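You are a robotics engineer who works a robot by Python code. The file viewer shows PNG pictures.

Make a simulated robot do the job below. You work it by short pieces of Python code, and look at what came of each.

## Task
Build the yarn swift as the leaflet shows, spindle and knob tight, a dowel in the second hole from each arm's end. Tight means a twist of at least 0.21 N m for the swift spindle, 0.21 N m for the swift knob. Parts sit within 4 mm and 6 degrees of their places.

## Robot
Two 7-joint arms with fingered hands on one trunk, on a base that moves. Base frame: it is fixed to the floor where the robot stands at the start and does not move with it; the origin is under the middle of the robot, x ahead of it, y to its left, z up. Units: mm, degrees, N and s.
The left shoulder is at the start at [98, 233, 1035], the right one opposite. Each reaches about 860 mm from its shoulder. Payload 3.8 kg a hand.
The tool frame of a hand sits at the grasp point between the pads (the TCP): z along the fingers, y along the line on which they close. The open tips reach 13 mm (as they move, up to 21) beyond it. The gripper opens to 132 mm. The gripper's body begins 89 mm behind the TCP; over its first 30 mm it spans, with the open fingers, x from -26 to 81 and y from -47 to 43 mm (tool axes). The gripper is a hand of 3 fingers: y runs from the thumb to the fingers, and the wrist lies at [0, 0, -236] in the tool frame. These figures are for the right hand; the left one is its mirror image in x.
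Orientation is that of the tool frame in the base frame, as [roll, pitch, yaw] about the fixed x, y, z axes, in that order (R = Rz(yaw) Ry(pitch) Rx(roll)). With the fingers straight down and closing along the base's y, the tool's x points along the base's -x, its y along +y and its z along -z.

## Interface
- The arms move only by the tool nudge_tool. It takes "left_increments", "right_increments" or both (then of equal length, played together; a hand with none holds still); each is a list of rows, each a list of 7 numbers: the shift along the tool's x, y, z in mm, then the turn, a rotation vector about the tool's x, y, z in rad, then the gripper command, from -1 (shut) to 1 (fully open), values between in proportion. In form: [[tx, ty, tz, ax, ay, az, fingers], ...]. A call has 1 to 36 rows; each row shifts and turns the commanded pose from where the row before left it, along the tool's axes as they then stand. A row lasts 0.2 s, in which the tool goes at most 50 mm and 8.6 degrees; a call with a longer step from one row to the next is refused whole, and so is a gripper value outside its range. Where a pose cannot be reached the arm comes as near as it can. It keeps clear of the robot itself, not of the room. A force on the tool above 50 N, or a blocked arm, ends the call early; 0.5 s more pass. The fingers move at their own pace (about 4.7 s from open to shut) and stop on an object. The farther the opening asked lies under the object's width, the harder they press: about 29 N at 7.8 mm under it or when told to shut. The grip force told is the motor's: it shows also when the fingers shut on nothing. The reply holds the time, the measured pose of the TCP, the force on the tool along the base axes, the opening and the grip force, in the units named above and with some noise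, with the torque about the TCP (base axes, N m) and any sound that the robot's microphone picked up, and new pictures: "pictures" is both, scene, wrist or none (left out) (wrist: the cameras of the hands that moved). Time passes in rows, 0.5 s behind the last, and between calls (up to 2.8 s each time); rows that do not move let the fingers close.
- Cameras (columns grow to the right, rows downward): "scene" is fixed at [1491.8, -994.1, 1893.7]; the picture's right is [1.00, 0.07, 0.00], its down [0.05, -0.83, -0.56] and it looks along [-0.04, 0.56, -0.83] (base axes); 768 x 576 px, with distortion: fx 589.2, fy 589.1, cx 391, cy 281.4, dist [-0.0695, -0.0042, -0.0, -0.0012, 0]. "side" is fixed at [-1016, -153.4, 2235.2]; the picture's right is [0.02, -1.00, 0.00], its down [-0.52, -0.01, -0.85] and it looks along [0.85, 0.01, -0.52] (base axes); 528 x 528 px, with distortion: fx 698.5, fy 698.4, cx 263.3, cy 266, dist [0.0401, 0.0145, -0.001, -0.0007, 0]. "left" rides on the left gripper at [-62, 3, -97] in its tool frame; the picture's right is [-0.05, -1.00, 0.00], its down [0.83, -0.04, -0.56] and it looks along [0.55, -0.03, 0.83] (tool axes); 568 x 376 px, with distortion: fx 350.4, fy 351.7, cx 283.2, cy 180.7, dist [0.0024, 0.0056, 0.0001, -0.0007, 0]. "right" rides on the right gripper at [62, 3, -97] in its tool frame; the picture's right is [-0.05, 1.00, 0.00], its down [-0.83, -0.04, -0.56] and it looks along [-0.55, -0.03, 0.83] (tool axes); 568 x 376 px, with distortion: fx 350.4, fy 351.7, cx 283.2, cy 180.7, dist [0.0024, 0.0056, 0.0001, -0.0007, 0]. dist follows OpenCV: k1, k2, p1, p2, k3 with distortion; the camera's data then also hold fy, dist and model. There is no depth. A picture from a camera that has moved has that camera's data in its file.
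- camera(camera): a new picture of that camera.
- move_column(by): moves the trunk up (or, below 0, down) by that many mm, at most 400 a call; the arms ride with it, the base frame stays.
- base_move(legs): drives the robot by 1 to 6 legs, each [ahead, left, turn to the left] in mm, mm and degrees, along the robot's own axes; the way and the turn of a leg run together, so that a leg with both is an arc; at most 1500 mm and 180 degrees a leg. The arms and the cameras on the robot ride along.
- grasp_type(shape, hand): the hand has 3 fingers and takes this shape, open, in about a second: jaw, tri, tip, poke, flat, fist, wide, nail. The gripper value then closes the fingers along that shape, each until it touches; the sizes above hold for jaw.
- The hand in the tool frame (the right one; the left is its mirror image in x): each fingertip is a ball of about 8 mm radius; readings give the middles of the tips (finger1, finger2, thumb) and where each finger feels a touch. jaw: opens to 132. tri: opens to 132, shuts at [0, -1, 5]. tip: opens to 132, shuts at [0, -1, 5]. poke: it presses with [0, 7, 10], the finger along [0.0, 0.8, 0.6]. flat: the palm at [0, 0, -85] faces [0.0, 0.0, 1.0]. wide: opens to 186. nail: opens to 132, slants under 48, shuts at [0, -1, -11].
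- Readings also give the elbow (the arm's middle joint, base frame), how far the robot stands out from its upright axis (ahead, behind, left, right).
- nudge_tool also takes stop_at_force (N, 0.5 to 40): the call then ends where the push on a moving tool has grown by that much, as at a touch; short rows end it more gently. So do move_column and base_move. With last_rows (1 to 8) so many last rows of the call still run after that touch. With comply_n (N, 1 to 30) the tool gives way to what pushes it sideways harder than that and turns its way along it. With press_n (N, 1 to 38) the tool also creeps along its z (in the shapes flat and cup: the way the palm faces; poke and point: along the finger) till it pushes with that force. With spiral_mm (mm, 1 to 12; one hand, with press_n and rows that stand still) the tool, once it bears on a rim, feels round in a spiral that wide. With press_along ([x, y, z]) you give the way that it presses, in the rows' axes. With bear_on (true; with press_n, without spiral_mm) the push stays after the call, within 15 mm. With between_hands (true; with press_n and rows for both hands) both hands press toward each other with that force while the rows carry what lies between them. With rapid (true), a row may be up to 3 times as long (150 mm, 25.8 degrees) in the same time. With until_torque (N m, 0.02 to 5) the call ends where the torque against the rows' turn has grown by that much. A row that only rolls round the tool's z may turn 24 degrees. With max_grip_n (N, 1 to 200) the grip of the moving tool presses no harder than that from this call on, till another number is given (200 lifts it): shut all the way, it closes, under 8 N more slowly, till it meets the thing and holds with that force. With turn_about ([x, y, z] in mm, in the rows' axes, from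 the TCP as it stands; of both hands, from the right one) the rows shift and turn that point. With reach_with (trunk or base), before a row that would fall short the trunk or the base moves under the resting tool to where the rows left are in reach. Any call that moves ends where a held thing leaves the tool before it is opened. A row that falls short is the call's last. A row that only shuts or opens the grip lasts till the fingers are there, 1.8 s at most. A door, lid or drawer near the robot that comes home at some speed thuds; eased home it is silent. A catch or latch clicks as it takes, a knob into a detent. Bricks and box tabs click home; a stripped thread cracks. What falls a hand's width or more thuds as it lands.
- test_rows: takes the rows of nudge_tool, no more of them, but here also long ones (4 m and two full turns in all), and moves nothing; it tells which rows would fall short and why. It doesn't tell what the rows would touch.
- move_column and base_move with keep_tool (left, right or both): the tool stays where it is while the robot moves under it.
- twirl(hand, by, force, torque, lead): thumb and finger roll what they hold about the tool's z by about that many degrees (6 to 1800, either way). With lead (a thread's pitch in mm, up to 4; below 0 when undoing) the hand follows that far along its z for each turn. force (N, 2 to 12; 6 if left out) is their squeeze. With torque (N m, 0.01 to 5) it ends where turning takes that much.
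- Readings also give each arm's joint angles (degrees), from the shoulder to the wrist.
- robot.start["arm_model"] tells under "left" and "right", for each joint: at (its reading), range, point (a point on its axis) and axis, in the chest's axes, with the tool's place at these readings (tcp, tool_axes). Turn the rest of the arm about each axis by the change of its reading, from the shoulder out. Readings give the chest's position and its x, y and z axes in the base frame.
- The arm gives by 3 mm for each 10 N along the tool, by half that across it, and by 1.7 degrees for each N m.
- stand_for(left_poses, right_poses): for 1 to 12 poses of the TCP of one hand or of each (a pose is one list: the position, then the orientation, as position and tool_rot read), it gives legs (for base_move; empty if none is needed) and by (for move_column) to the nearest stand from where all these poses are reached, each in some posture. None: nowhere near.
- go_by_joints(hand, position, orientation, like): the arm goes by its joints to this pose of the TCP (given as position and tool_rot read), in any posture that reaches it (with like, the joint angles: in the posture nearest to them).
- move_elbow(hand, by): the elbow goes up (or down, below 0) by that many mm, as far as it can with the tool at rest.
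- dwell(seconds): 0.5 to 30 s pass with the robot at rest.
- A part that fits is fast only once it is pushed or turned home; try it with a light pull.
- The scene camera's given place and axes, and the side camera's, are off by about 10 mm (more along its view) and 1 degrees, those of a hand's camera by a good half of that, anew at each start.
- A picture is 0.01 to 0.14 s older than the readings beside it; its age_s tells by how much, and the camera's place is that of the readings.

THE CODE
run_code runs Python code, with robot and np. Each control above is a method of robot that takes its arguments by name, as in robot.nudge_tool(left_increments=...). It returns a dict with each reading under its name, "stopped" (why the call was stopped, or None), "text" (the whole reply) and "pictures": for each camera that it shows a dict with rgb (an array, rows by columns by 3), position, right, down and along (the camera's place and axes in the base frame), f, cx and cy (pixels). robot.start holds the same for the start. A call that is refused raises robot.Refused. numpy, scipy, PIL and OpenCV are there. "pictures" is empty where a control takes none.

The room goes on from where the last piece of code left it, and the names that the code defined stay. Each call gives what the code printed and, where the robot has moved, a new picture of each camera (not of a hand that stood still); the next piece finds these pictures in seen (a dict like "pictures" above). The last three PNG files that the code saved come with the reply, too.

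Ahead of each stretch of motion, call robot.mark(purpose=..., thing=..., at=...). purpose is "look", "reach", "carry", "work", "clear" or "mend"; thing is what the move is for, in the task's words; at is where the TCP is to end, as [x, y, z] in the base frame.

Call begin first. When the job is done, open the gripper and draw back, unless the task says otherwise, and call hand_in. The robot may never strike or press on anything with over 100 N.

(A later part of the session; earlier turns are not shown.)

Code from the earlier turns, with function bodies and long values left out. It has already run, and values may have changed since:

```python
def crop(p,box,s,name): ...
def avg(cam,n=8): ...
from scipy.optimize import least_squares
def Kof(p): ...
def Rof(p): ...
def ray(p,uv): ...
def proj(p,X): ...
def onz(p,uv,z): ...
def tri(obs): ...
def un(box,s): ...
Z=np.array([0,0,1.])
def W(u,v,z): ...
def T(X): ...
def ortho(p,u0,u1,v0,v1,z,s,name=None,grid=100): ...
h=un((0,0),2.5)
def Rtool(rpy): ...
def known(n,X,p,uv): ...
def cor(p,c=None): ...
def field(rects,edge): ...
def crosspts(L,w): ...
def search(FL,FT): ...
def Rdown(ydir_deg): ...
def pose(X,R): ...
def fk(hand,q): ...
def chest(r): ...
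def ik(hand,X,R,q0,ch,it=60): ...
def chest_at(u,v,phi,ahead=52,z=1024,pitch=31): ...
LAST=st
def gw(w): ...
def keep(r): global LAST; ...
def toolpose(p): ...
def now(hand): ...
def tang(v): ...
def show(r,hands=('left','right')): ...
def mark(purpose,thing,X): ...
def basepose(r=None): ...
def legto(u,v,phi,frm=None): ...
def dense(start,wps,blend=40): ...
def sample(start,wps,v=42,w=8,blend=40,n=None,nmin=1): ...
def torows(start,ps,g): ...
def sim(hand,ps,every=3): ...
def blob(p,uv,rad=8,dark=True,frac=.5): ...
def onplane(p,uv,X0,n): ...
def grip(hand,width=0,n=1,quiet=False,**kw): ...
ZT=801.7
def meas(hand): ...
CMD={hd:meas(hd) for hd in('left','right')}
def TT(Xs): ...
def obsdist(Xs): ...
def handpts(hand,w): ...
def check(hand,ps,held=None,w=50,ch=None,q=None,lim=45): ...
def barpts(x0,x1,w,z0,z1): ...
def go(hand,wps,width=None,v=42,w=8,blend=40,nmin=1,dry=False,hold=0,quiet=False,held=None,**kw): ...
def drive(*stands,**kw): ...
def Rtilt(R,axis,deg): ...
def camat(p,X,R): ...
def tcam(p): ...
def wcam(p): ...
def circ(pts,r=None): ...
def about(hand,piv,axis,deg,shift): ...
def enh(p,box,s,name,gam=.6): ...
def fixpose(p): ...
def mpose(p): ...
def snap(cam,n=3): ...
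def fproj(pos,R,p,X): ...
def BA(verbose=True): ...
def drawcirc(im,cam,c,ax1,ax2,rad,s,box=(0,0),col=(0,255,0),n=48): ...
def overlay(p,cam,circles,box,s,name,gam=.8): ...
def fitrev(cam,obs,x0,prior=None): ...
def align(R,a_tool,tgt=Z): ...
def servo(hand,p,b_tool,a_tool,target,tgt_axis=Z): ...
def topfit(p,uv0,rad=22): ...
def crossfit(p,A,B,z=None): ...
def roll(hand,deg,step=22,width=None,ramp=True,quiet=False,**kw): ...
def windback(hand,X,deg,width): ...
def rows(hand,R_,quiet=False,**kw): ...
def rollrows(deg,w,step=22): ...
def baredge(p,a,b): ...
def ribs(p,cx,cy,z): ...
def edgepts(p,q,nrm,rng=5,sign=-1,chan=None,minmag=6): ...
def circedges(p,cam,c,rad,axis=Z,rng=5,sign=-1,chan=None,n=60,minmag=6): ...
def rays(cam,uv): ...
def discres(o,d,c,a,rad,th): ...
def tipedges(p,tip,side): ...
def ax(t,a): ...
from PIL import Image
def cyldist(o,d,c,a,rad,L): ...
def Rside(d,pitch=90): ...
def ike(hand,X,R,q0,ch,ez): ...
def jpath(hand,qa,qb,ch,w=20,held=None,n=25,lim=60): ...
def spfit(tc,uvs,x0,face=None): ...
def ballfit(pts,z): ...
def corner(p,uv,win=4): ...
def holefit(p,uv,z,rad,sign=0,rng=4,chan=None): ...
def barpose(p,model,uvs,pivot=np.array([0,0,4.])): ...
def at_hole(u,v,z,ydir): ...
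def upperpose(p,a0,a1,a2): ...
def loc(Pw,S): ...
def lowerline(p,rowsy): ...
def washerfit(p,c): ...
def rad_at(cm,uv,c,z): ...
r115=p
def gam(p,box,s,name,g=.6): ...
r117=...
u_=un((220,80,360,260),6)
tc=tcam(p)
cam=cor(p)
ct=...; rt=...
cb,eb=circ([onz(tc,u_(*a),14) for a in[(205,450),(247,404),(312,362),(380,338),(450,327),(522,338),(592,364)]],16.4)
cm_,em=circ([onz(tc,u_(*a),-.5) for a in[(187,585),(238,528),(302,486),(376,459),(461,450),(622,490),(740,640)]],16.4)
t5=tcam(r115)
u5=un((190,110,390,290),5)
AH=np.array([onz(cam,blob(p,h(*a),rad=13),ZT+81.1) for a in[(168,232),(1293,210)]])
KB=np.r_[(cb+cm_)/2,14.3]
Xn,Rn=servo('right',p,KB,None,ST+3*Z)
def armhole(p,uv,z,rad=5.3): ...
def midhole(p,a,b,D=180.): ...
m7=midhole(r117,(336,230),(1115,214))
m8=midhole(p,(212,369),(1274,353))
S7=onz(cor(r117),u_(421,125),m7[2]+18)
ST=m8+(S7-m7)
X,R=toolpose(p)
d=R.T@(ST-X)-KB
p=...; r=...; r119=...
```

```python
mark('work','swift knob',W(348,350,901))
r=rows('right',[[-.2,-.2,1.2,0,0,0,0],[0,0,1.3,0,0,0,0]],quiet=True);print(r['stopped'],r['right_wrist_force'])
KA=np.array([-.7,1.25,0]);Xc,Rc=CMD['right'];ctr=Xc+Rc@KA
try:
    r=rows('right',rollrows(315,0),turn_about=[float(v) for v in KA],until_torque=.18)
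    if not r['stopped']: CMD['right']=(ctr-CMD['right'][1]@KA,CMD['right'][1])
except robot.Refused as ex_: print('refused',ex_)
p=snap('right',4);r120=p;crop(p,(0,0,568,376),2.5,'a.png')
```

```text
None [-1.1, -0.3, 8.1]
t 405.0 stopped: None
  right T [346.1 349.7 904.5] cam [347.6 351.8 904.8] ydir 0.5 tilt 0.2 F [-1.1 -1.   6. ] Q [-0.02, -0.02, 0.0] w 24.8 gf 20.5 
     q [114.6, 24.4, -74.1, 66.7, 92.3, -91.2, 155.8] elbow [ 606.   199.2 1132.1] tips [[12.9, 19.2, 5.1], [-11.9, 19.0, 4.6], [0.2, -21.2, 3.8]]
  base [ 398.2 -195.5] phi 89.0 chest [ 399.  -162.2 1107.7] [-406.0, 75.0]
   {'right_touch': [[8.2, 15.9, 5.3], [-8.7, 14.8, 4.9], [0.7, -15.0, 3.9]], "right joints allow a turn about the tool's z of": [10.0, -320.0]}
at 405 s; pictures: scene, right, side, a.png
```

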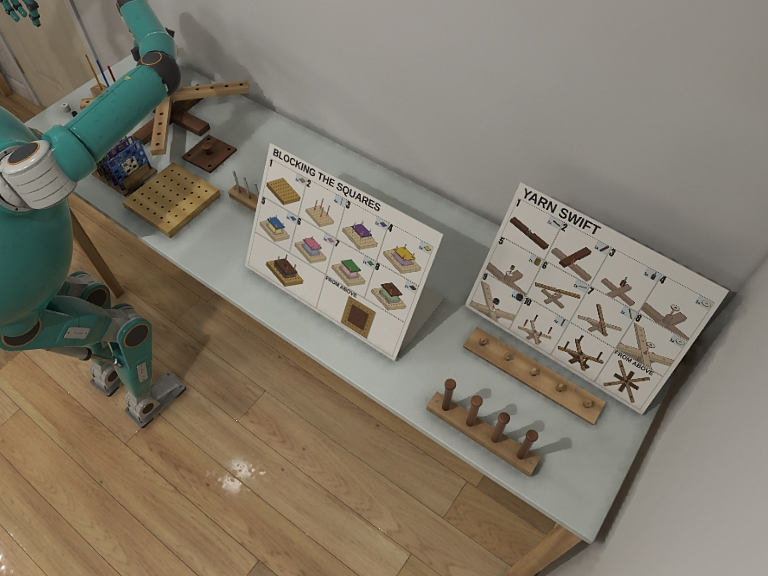

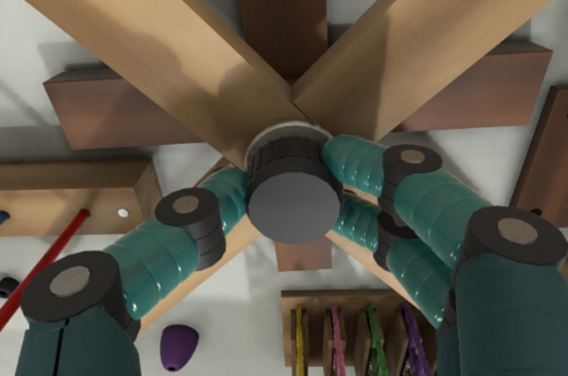

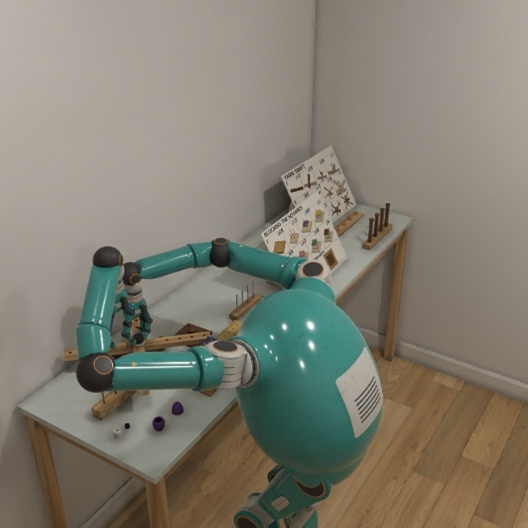

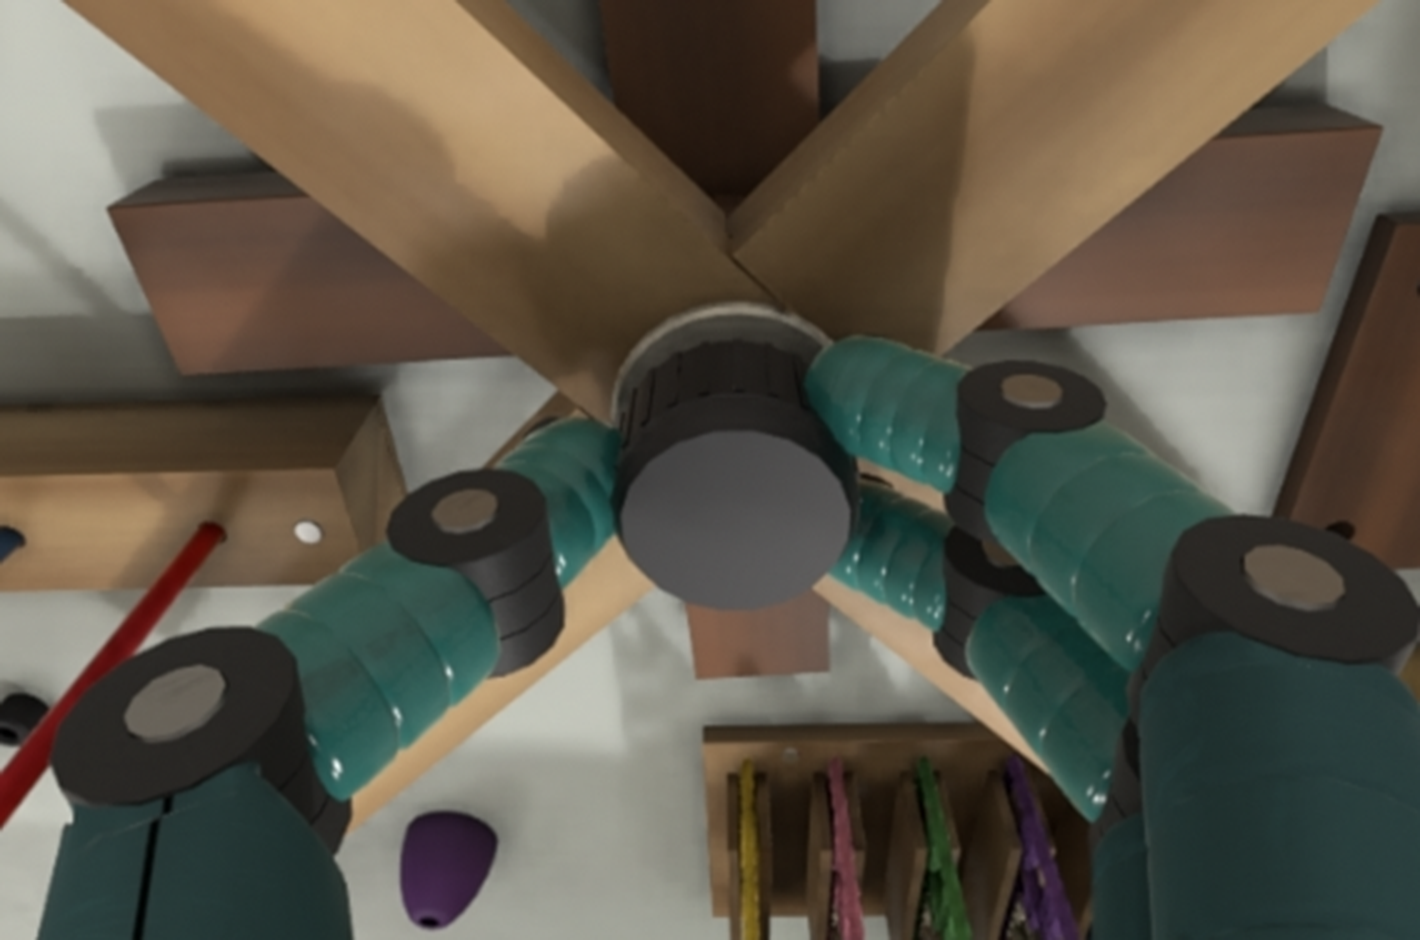

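```python
def regrip(back=315,up=2.0,gn=20):
    Xc,Rc=CMD['right'];ctr=Xc+Rc@KA
    r=rows('right',[[0,0,-up,0,0,0,39],[0,0,0,0,0,0,39]]+rollrows(-back,39,23.5)+[[0,0,0,0,0,0,0]],turn_about=[float(v) for v in KA],max_grip_n=gn,quiet=True)
    if not r['stopped']: CMD['right']=(ctr+up*Z-CMD['right'][1]@KA,CMD['right'][1])
    print(r['stopped'],r['right_wrist_force'],r['right_grip_force'],r.get('right_touch'),T(r['right_position']));return r
def stroke(deg=315,push=3.1,ut=.18,step=22):
    Xc,Rc=CMD['right'];ctr=Xc+Rc@KA
    r=rows('right',[[0,0,push,0,0,0,0]]+rollrows(deg,0,step),turn_about=[float(v) for v in KA],until_torque=ut)
    if not r['stopped']: CMD['right']=(ctr-push*Z-CMD['right'][1]@KA,CMD['right'][1])
    return r
for k in range(2):
    r=regrip()
    if r['stopped']: break
    r=stroke()
    if r['stopped']: break
p=snap('right',4);r121=p;crop(p,(0,0,568,376),2.5,'a.png')
```

```text
None [-0.2, 1.4, 0.5] 19.9 [[8.2, 15.3, 5.0], [-9.6, 14.5, 5.3], [-2.1, -14.6, 3.8]] [348.  351.9 904. ]
t 413.8 stopped: None
  right T [346.5 351.9 901.4] cam [346.7 352.2 902.7] ydir 0.0 tilt 0.1 F [-1.6  3.2  2.9] Q [0.0, -0.02, 0.0] w 25.4 gf 19.7 
     q [113.9, 24.0, -73.1, 66.4, 91.0, -91.9, 156.2] elbow [ 607.   203.3 1127.1] tips [[12.9, 19.2, 5.1], [-12.1, 21.1, 4.6], [0.2, -21.2, 3.8]]
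  base [ 398.2 -195.5] phi 89.0 chest [ 399.4 -161.8 1107.5] [-406.0, 75.0]
   {'right_touch': [[8.5, 14.9, 5.1], [-9.4, 15.1, 4.7], [-1.6, -14.6, 4.2]], "right joints allow a turn about the tool's z of": [10.0, -320.0]}
None [0.0, 1.5, -0.1] 13.8 [[8.9, 13.3, 4.7], [-8.2, 17.2, 5.1], [-1.4, -13.7, 3.4]] [346.8 351.2 903.5]
t 423.0 stopped: None
  right T [346.4 350.9 900.2] cam [346.8 349.9 903.4] ydir -0.4 tilt 0.1 F [-1.1 -0.3  3.6] Q [-0.02, -0.04, 0.05] w 26.0 gf 20.2 
     q [113.2, 24.0, -72.2, 66.7, 90.3, -92.2, 156.6] elbow [ 605.6  204.3 1126.2] tips [[11.9, 19.1, 3.9], [-12.1, 21.1, 4.6], [0.0, -19.9, 4.1]]
  base [ 398.2 -195.6] phi 89.0 chest [ 399.5 -162.  1107.4] [-406.0, 75.0]
   {'right_touch': [[8.6, 13.6, 3.7], [-8.2, 17.5, 5.4], [-1.1, -13.6, 4.7]], "right joints allow a turn about the tool's z of": [10.0, -320.0]}
at 423 s; pictures: scene, right, side, a.png
```

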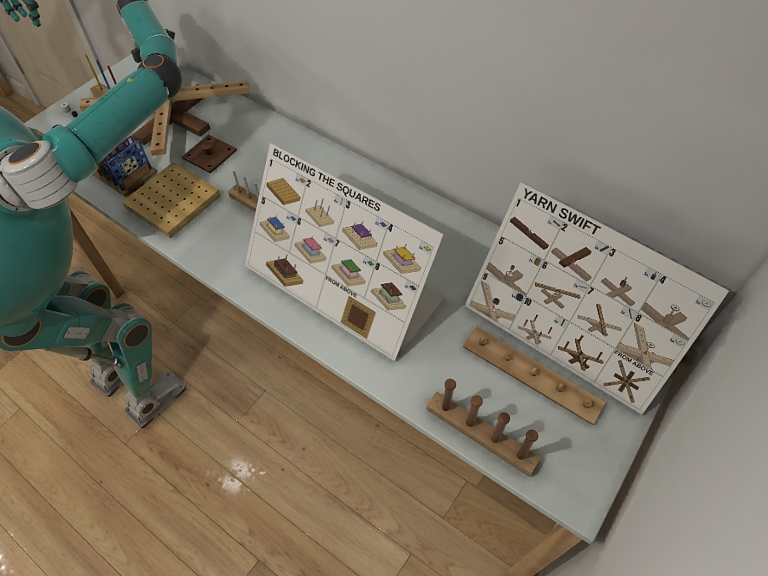

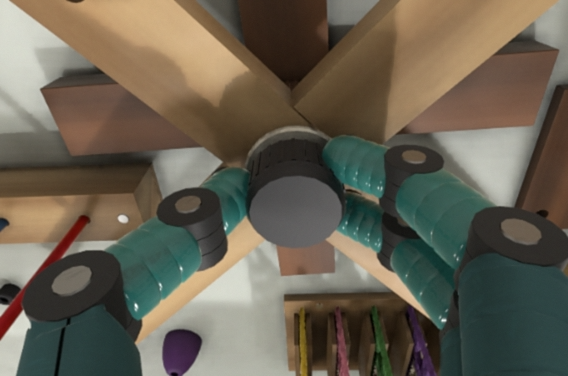

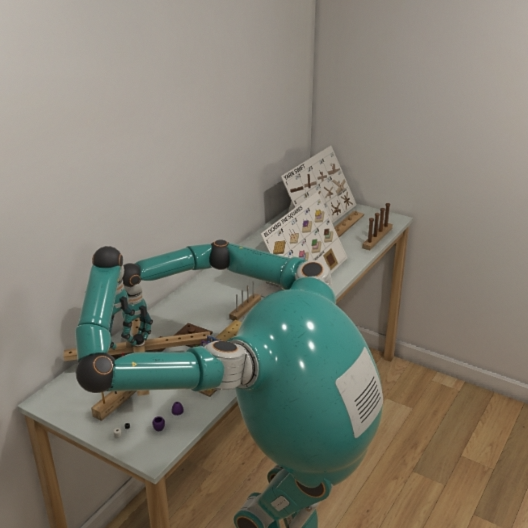

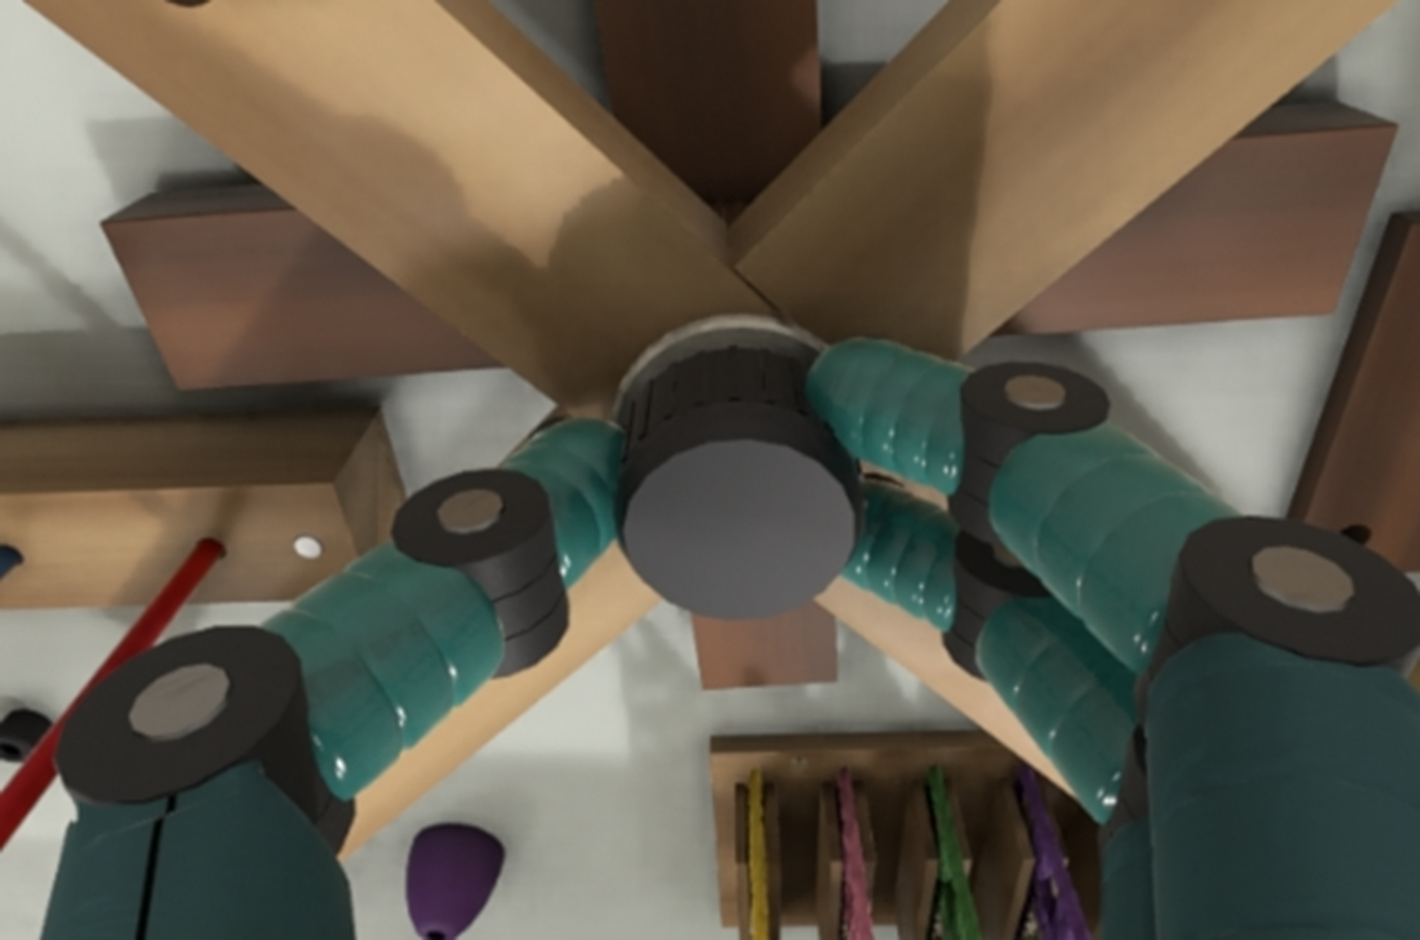

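```python
def knobgap(p,uvtop,show_=False):
    tc=tcam(p);o=np.array(tc['position']);c=onz(tc,h(*uvtop),-7)
    for rng in(5,2.5):
        E=circedges(p,tc,c,14.85,sign=0,rng=rng,n=90,minmag=2);D=np.array([ray(tc,q)[1] for q in E])
        s=least_squares(lambda x:discres(o,D,x,Z,14.85,.01),c,loss='cauchy',f_scale=.1);c=s.x
    w=np.r_[c[:2],c[2]+25]
    a=np.radians(np.linspace(-55,25,30));q=proj(tc,w+18.9*np.c_[np.cos(a),np.sin(a),0*a]);n=q-np.ravel(proj(tc,w));n/=np.linalg.norm(n,axis=1)[:,None]
    E=edgepts(p,q,n,6,-1,[-.5,0,1.5],2)[0];D=np.array([ray(tc,q_)[1] for q_ in E])
    s2=least_squares(lambda z:discres(o,D,np.r_[c[:2],z],Z,18.9,2.2),[w[2]],loss='cauchy',f_scale=.1)
    print('top',c,'washer mid z',s2.x,'top above washer',(s2.x[0]-1.2-c[2]).round(2),len(E));return c
for pp,uv in((r119,(738,520)),(r120,(736,525)),(r121,(740,533))): knobgap(pp,uv)
```

```text
top [-1.3  1.3 -6.8] washer mid z [22.1] top above washer 27.73 19
top [-1.2  1.1 -7.4] washer mid z [19.] top above washer 25.23 30
top [-1.5  1.6 -9. ] washer mid z [16.] top above washer 23.81 30
at 423 s; pictures: none, as the robot has not moved
```

```python
r=regrip(up=2.3)
if not r['stopped']: r=stroke(push=3.3,ut=.13,step=18)
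p=snap('right',4);r122=p;crop(p,(0,0,568,376),2.5,'a.png');knobgap(p,(740,530))
```

```text
None [-0.6, 1.9, 0.9] 18.6 [[7.4, 15.1, 4.9], [-7.4, 15.1, 4.7], [-0.2, -14.4, 3.8]] [346.6 352.3 902.1]
t 432.7 stopped: None
  right T [346.7 350.9 900.6] cam [346.3 351.1 900.7] ydir -0.3 tilt 0.1 F [-1.4 -0.5  2.1] Q [-0.0, -0.01, 0.03] w 25.5 gf 20.0 
     q [113.3, 23.9, -72.4, 66.6, 90.4, -92.2, 156.6] elbow [ 605.6  205.  1125.1] tips [[11.9, 19.1, 3.9], [-10.9, 19.7, 5.0], [0.0, -19.9, 4.1]]
  base [ 398.1 -195.5] phi 89.0 chest [ 399.1 -163.3 1108.2] [-406.0, 75.0]
   {'right_touch': [[9.0, 15.4, 3.6], [-9.1, 15.0, 4.8], [0.2, -14.0, 4.6]], "right joints allow a turn about the tool's z of": [10.0, -320.0]}
top [-1.1  1.7 -8.2] washer mid z [15.8] top above washer 22.78 30
at 433 s; pictures: scene, side, a.png
```

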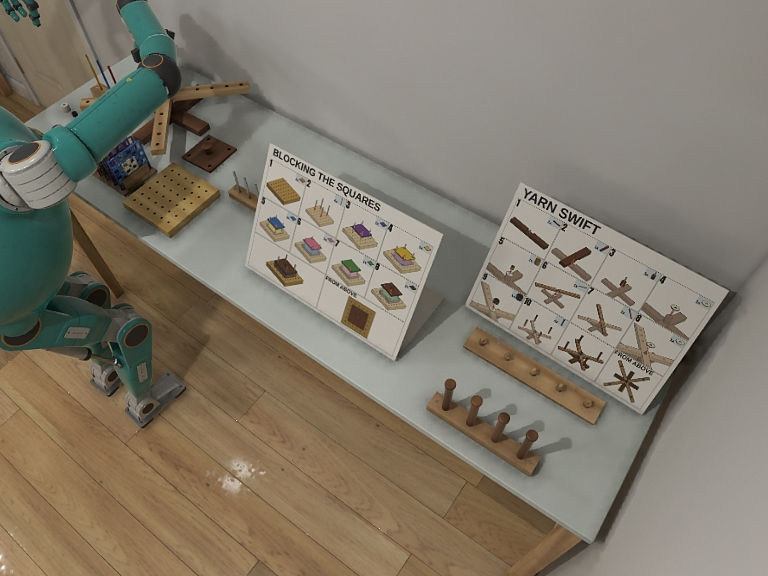

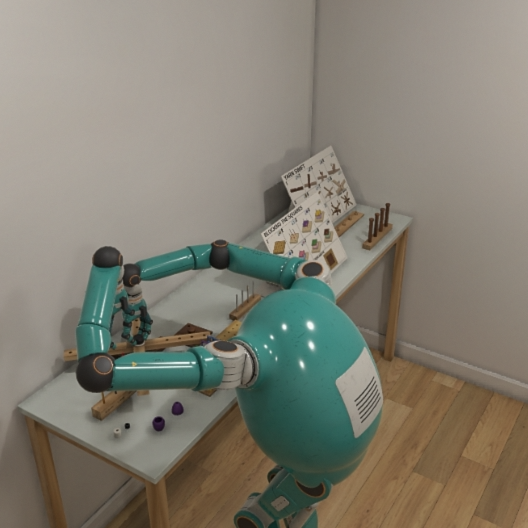

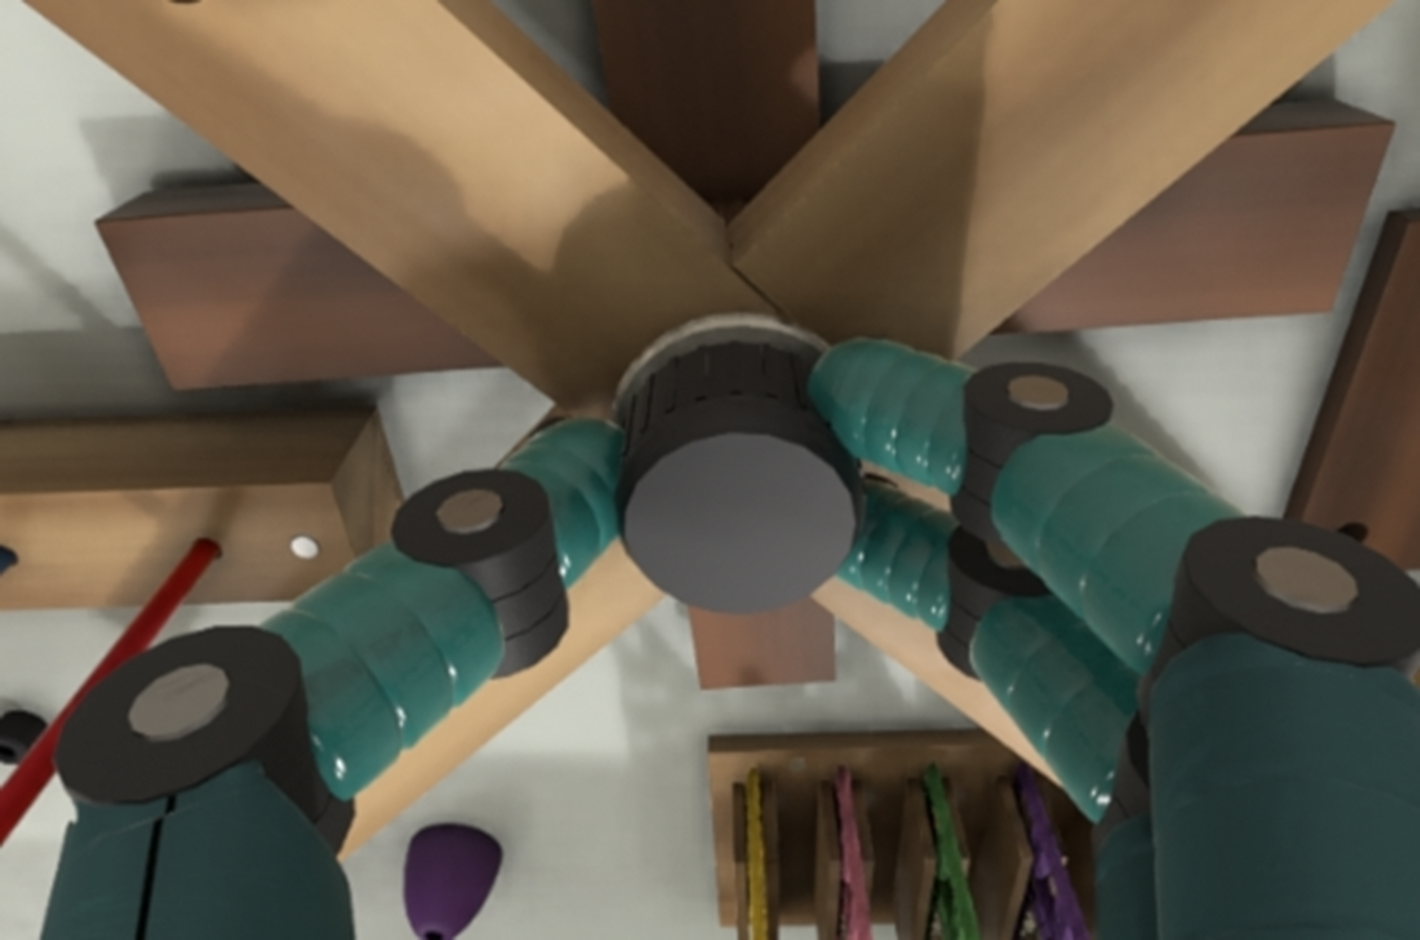

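```python
r=regrip(up=2.0,gn=24)
if not r['stopped']: r=stroke(push=5.2,ut=.14,step=9.3)
p=snap('right',4);r123=p;crop(p,(0,0,568,376),2.5,'a.png')
```

```text
None [-0.6, -0.9, 1.2] 16.7 [[7.8, 13.8, 4.8], [-8.9, 15.7, 4.2], [-0.1, -16.4, 2.7]] [347.7 351.1 902. ]
t 444.3 stopped: stopped in row 27 (right hand): the torque grew by the amount asked; the commanded pose is now the measured one
  right T [345.1 348.6 899.4] cam [346.5 349.1 900. ] ydir 84.5 tilt 0.1 F [ 0.7  0.4 -0.6] Q [0.03, -0.01, 0.02] w 26.2 gf 24.4 
     q [112.6, 23.8, -71.1, 67.3, 89.1, -92.9, 72.3] elbow [ 606.9  203.7 1122.7] tips [[12.2, 17.7, 4.9], [-12.2, 19.9, 4.1], [0.0, -20.6, 2.6]]
  base [ 398.2 -195.6] phi 89.0 chest [ 399.4 -162.4 1106.6] [-406.0, 76.0]
   {'right_touch': [[7.8, 14.3, 4.1], [-9.2, 15.3, 3.8], [-0.6, -15.7, 2.9]], "right joints allow a turn about the tool's z of": [100.0, -240.0], 'stopped in row 27 (right hand)': 'the torque grew by the amount asked; the commanded pose is now the measured one'}
at 444 s; pictures: scene, right, side, a.png
```

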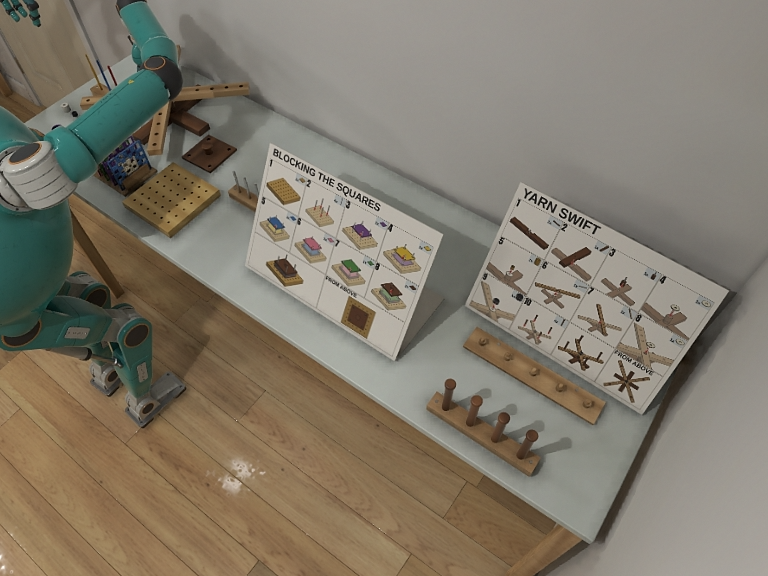

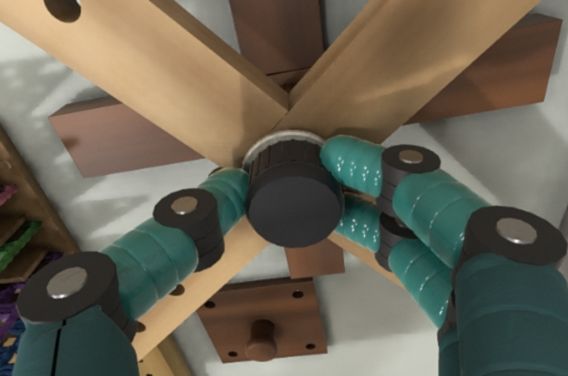

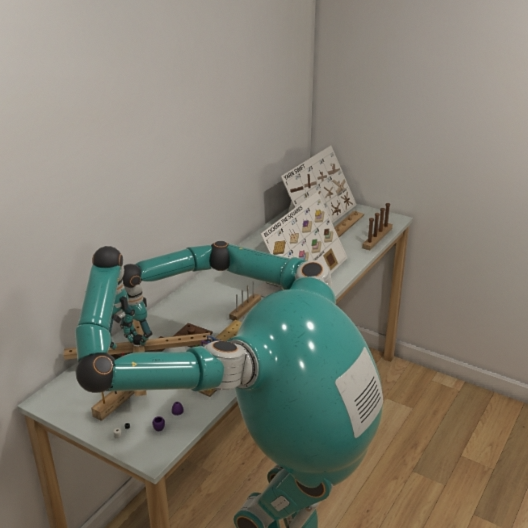

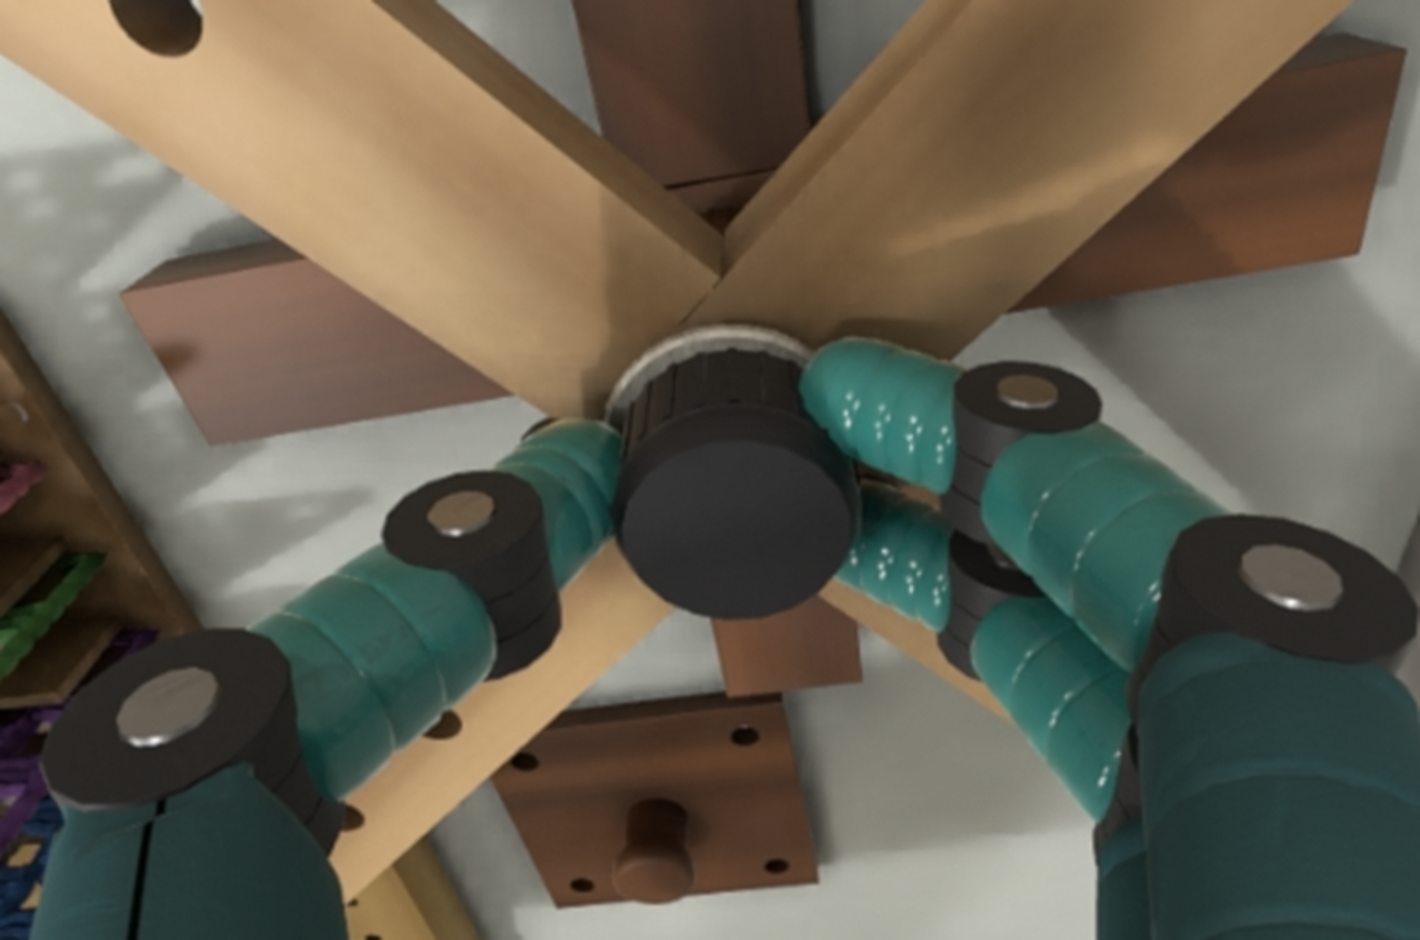

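```python
def angs(p,L):
    cm=cor(p)
    for nm,a,b,z in L:
        A=onz(cm,h(*a),ZT+z);B=onz(cm,h(*b),ZT+z);print(nm,round(tang(B-A),1),T(A)[:2],T(B)[:2])
angs(p,[('lowbase',(575,2),(727,695),20),('lowbase',(799,2),(861,681),20),('upbase',(211,445),(1359,253),20),('lowarm',(2,52),(540,412),81),('uparm',(955,358),(1348,3),81)])
r=rows('right',[[0,0,0,0,0,0,0]]*4+[[0,0,0,0,0,1.2,0]]*3+[[0,0,0,0,0,0,0]]*2,press_n=12,max_grip_n=200)
p=snap('right',4);r124=p;crop(p,(0,0,568,376),2.5,'a.png')
```

```text
lowbase 1.2 [292.5 329.5] [476.9 333.2]
lowbase 1.1 [298.  369.2] [476.2 372.5]
upbase 92.8 [373.2 222. ] [360.6 480.5]
lowarm 41.8 [282.7 269.7] [340.4 321.3]
uparm 132.3 [339.7 383.7] [299.4 428. ]
t 446.3 stopped: None
  right T [345.2 349.3 897.9] cam [345.7 348.6 899.4] ydir 80.9 tilt 0.5 F [ 2.3 -0.9 13.1] Q [0.09, -0.02, 0.13] w 26.6 gf 28.9 
     q [112.3, 23.7, -70.8, 67.4, 88.6, -92.7, 76.0] elbow [ 609.   202.6 1119.1] tips [[12.2, 17.7, 4.9], [-12.2, 19.9, 4.1], [0.0, -20.6, 2.6]]
  base [ 398.2 -195.6] phi 89.0 chest [ 398.5 -163.4 1106.9] [-406.0, 76.0]
   {'left_mean force': [0.15, 0.25, -0.41], 'right_mean force': [-0.14, -1.27, 11.68], 'right_touch': [[7.7, 15.1, 6.6], [-9.7, 15.2, 3.6], [-1.7, -15.1, 3.3]], "right joints allow a turn about the tool's z of": [90.0, -240.0]}
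at 446 s; pictures: scene, right, side, a.png
```

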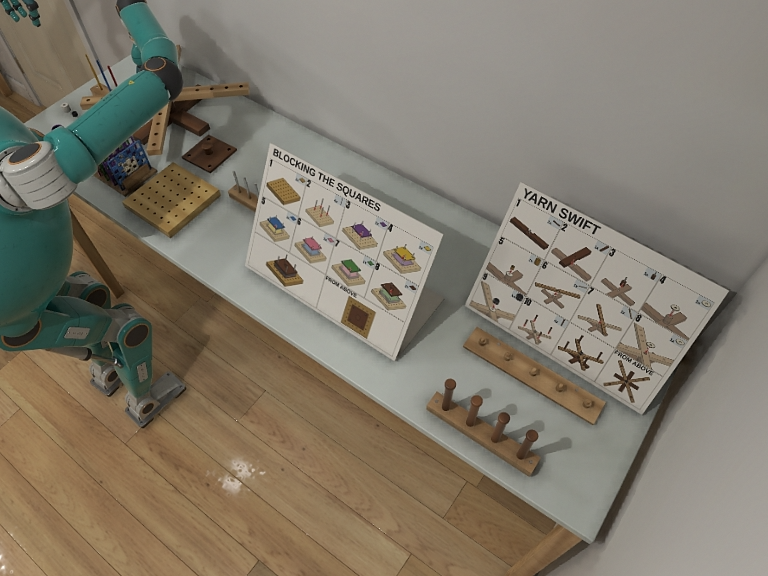

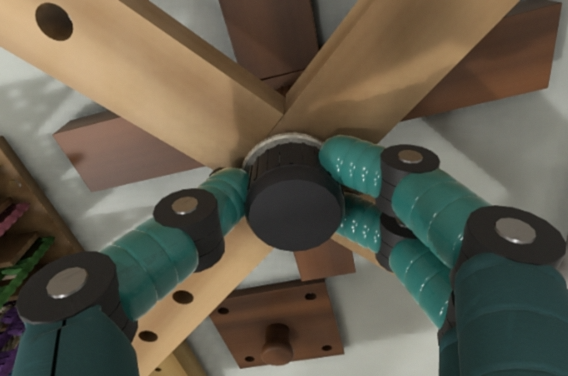

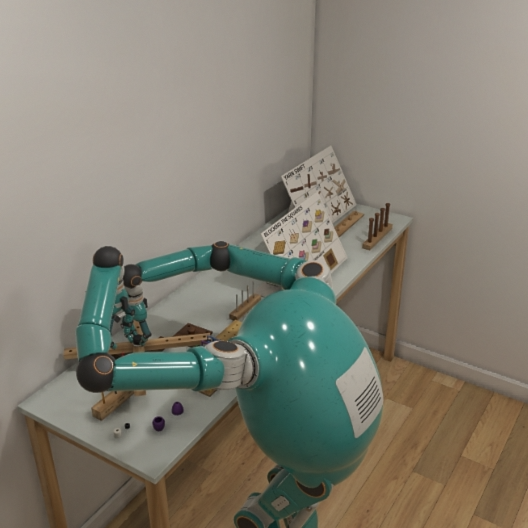

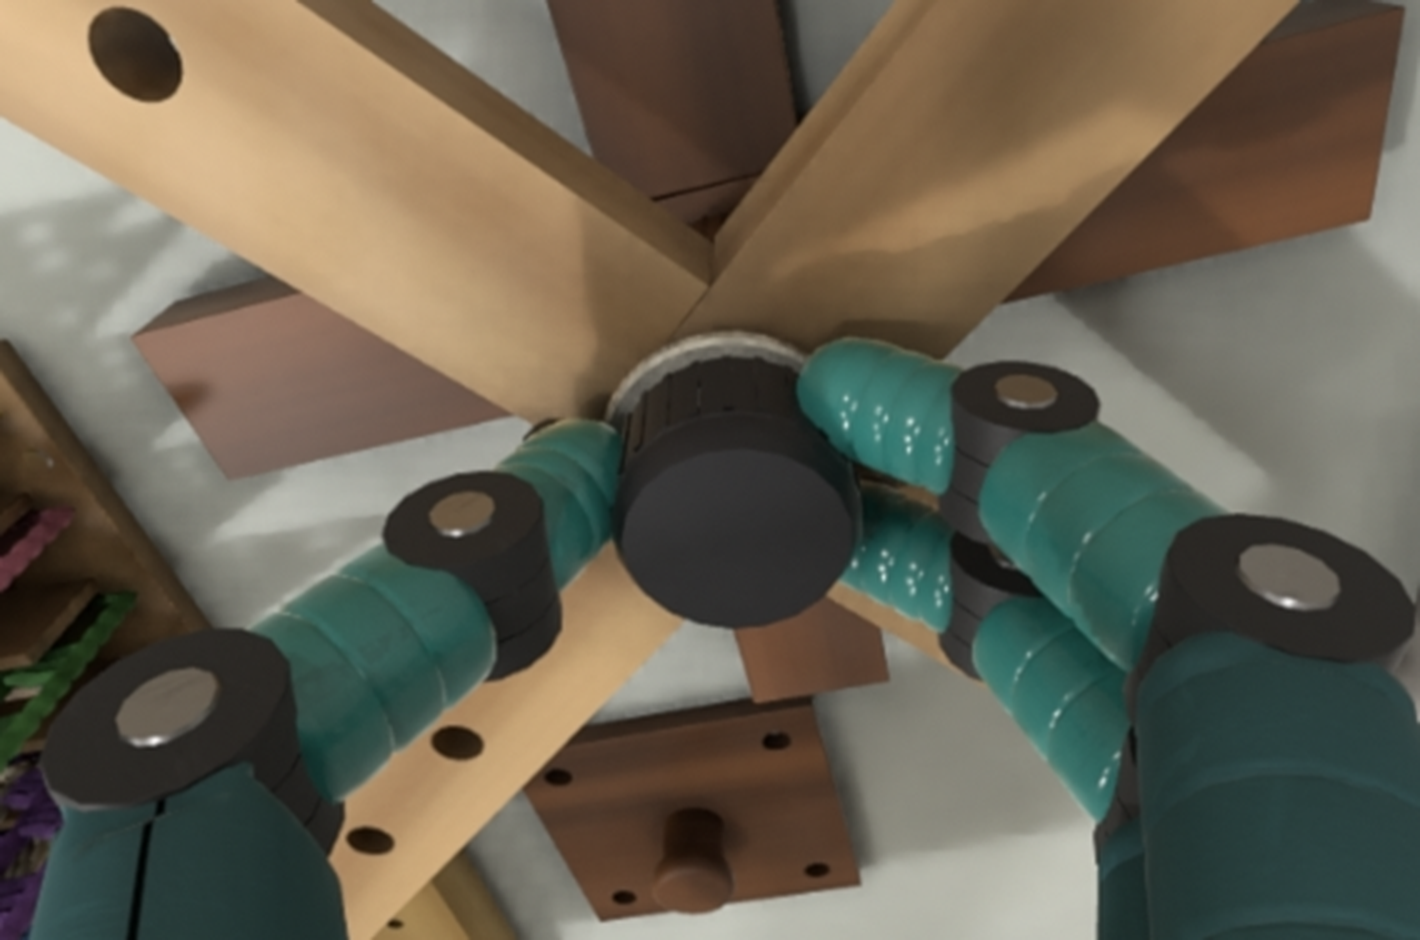

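```python
for k in range(4):
    qz=LAST['right_torque'][2];n=3 if qz<.2 else 2
    r=rows('right',[[0,0,0,0,0,1.1,0]]*n+[[0,0,0,0,0,0,0]],press_n=12,quiet=True)
    print(r['stopped'],r['right_torque'],r['right_wrist_force'],r['right_joint angles'][6],T(r['right_elbow']),[l for l in r['text'].split('\n') if 'sound' in l or 'heard' in l])
    if r['stopped'] or r['right_torque'][2]>.31: break
p=snap('right',4);r125=p;crop(p,(0,0,568,376),2.5,'a.png')
```

```text
None [0.15, -0.05, 0.2] [-0.2, 0.4, 12.1] 79.0 [ 604.3  202.5 1117.2] []
None [0.05, -0.05, 0.27] [-0.2, 0.0, 10.6] 81.1 [ 604.3  202.5 1117.2] []
None [0.04, -0.06, 0.18] [-0.4, 1.9, 10.2] 83.4 [ 606.4  202.7 1117.2] []
None [0.1, -0.09, 0.21] [-0.9, 2.8, 13.0] 86.5 [ 606.3  202.2 1113.8] []
at 450 s; pictures: scene, right, side, a.png
```

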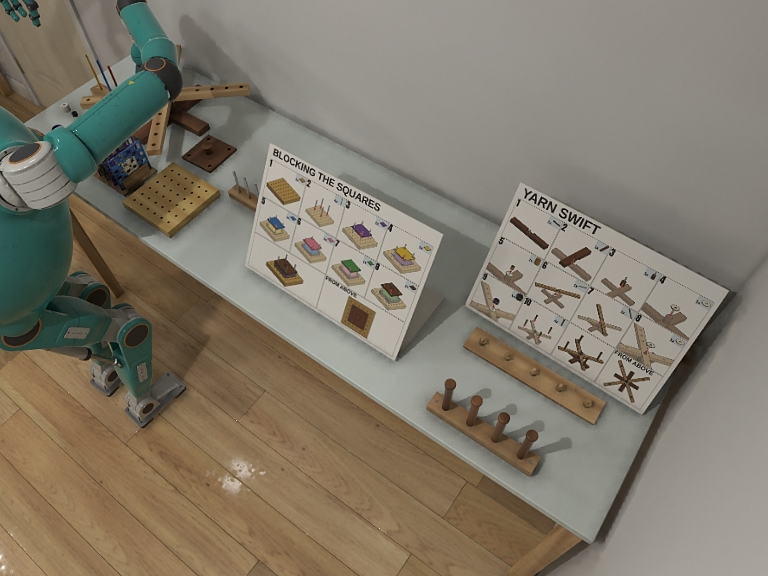

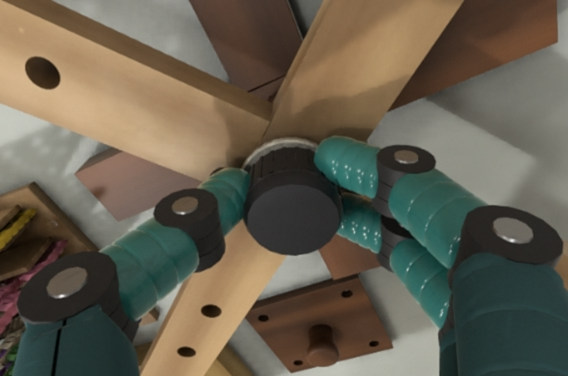

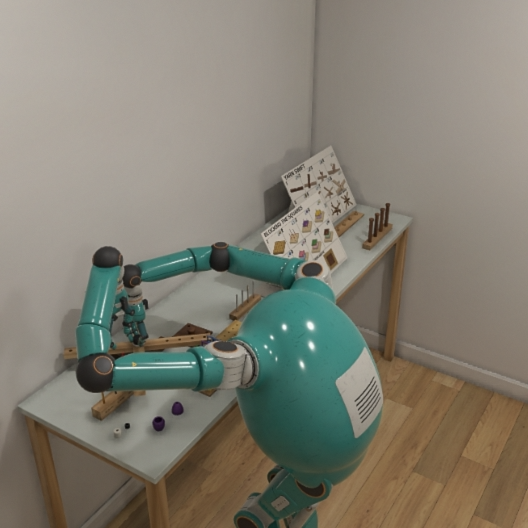

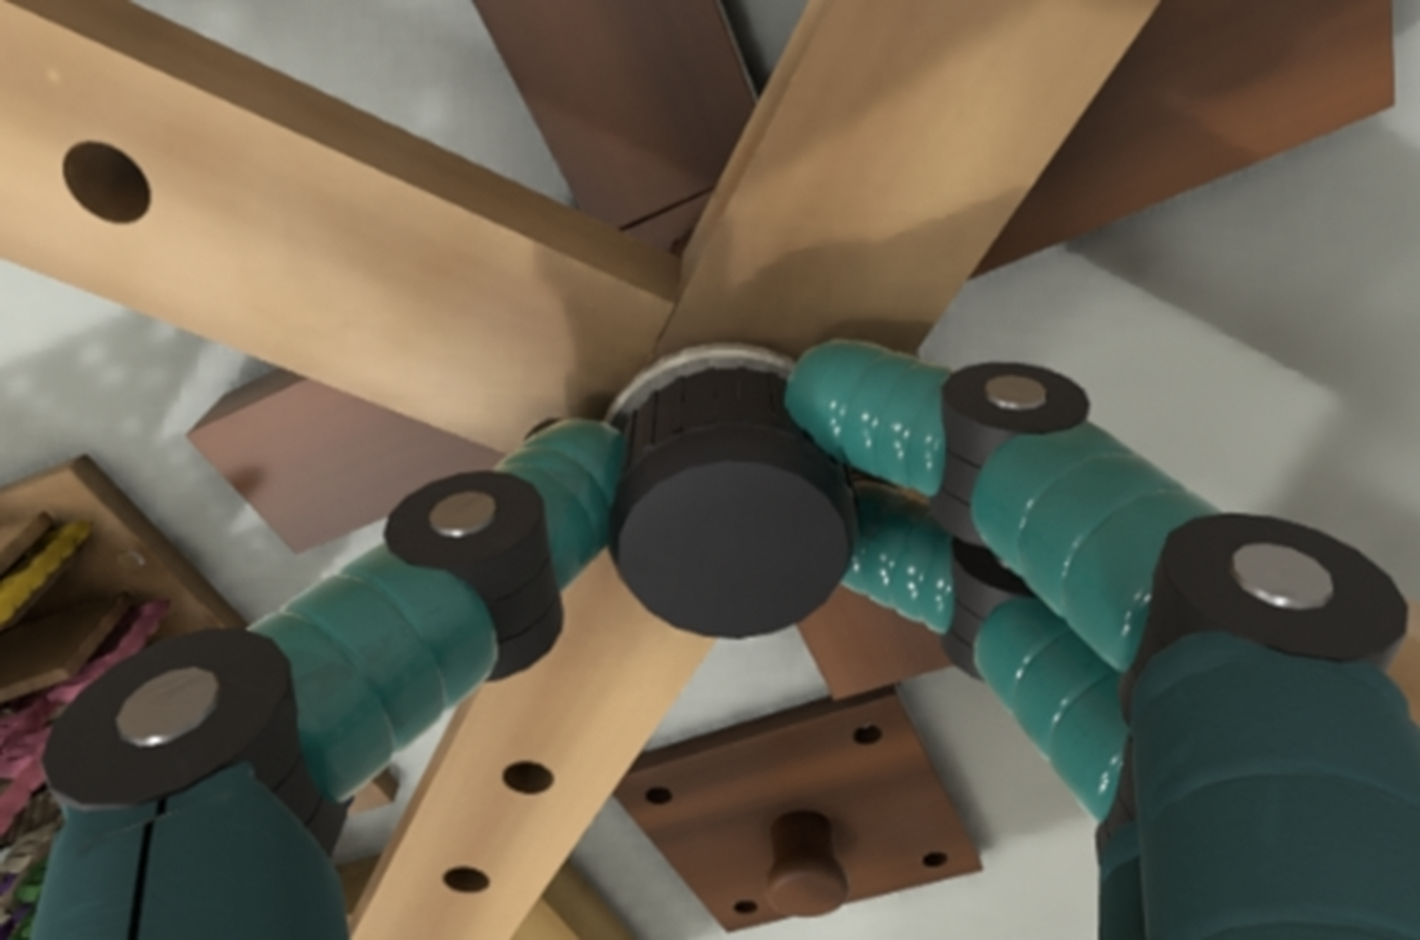

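```python
angs(r124,[('lowbase',(549,2),(757,703),20),('upbase',(231,478),(1369,218),20),('lowarm',(2,123),(530,420),81),('uparm',(948,356),(1298,3),81)])
angs(r125,[('lowbase',(474,2),(835,700),20),('upbase',(298,552),(1393,104),20),('lowarm',(2,258),(500,453),81),('uparm',(922,348),(1159,3),81)])
ims=[Image.fromarray(((np.clip(pp['rgb']/90.,0,1))**.7*255).astype(np.uint8)).crop((238,125,350,200)).resize((784,525),Image.LANCZOS) for pp in(r123,r124,r125)]
im=Image.new('RGB',(784,1575));[im.paste(a,(0,525*i)) for i,a in enumerate(ims)];im.save('a.png');show(LAST,['right'])
```

```text
lowbase 1.5 [289.9 329.1] [478.7 333.9]
upbase 92.8 [373.3 222.7] [360.9 480.3]
lowarm 43.0 [284.6 270. ] [338.7 320.4]
uparm 131.9 [340.6 383. ] [302.8 425.1]
lowbase 1.3 [280.7 328.7] [478.5 333.3]
upbase 92.8 [373.4 222.4] [361.  480.5]
lowarm 41.4 [283.2 270.1] [335.8 316.5]
uparm 131.9 [342.9 381.6] [310.1 418.2]
t 450.4 stopped: None
  right T [343.8 350.1 898.1] cam [344.8 350.6 898.7] ydir 70.5 tilt 0.7 F [-2.2  1.9 13. ] Q [0.13, -0.03, 0.21] w 26.4 gf 29.0 
     q [112.0, 23.6, -70.4, 67.3, 88.0, -92.8, 86.5] elbow [ 606.3  202.2 1113.8] tips [[11.8, 15.5, 3.5], [-12.2, 19.9, 4.1], [0.0, -20.6, 2.6]]
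  base [ 398.2 -195.5] phi 89.0 chest [ 399.1 -163.  1107.9] [-406.0, 76.0]
   {'right_touch': [[8.0, 14.1, 6.9], [-9.9, 15.1, 4.3], [-1.8, -15.4, 3.0]], "right joints allow a turn about the tool's z of": [80.0, -250.0]}
at 450 s; pictures: a.png
```

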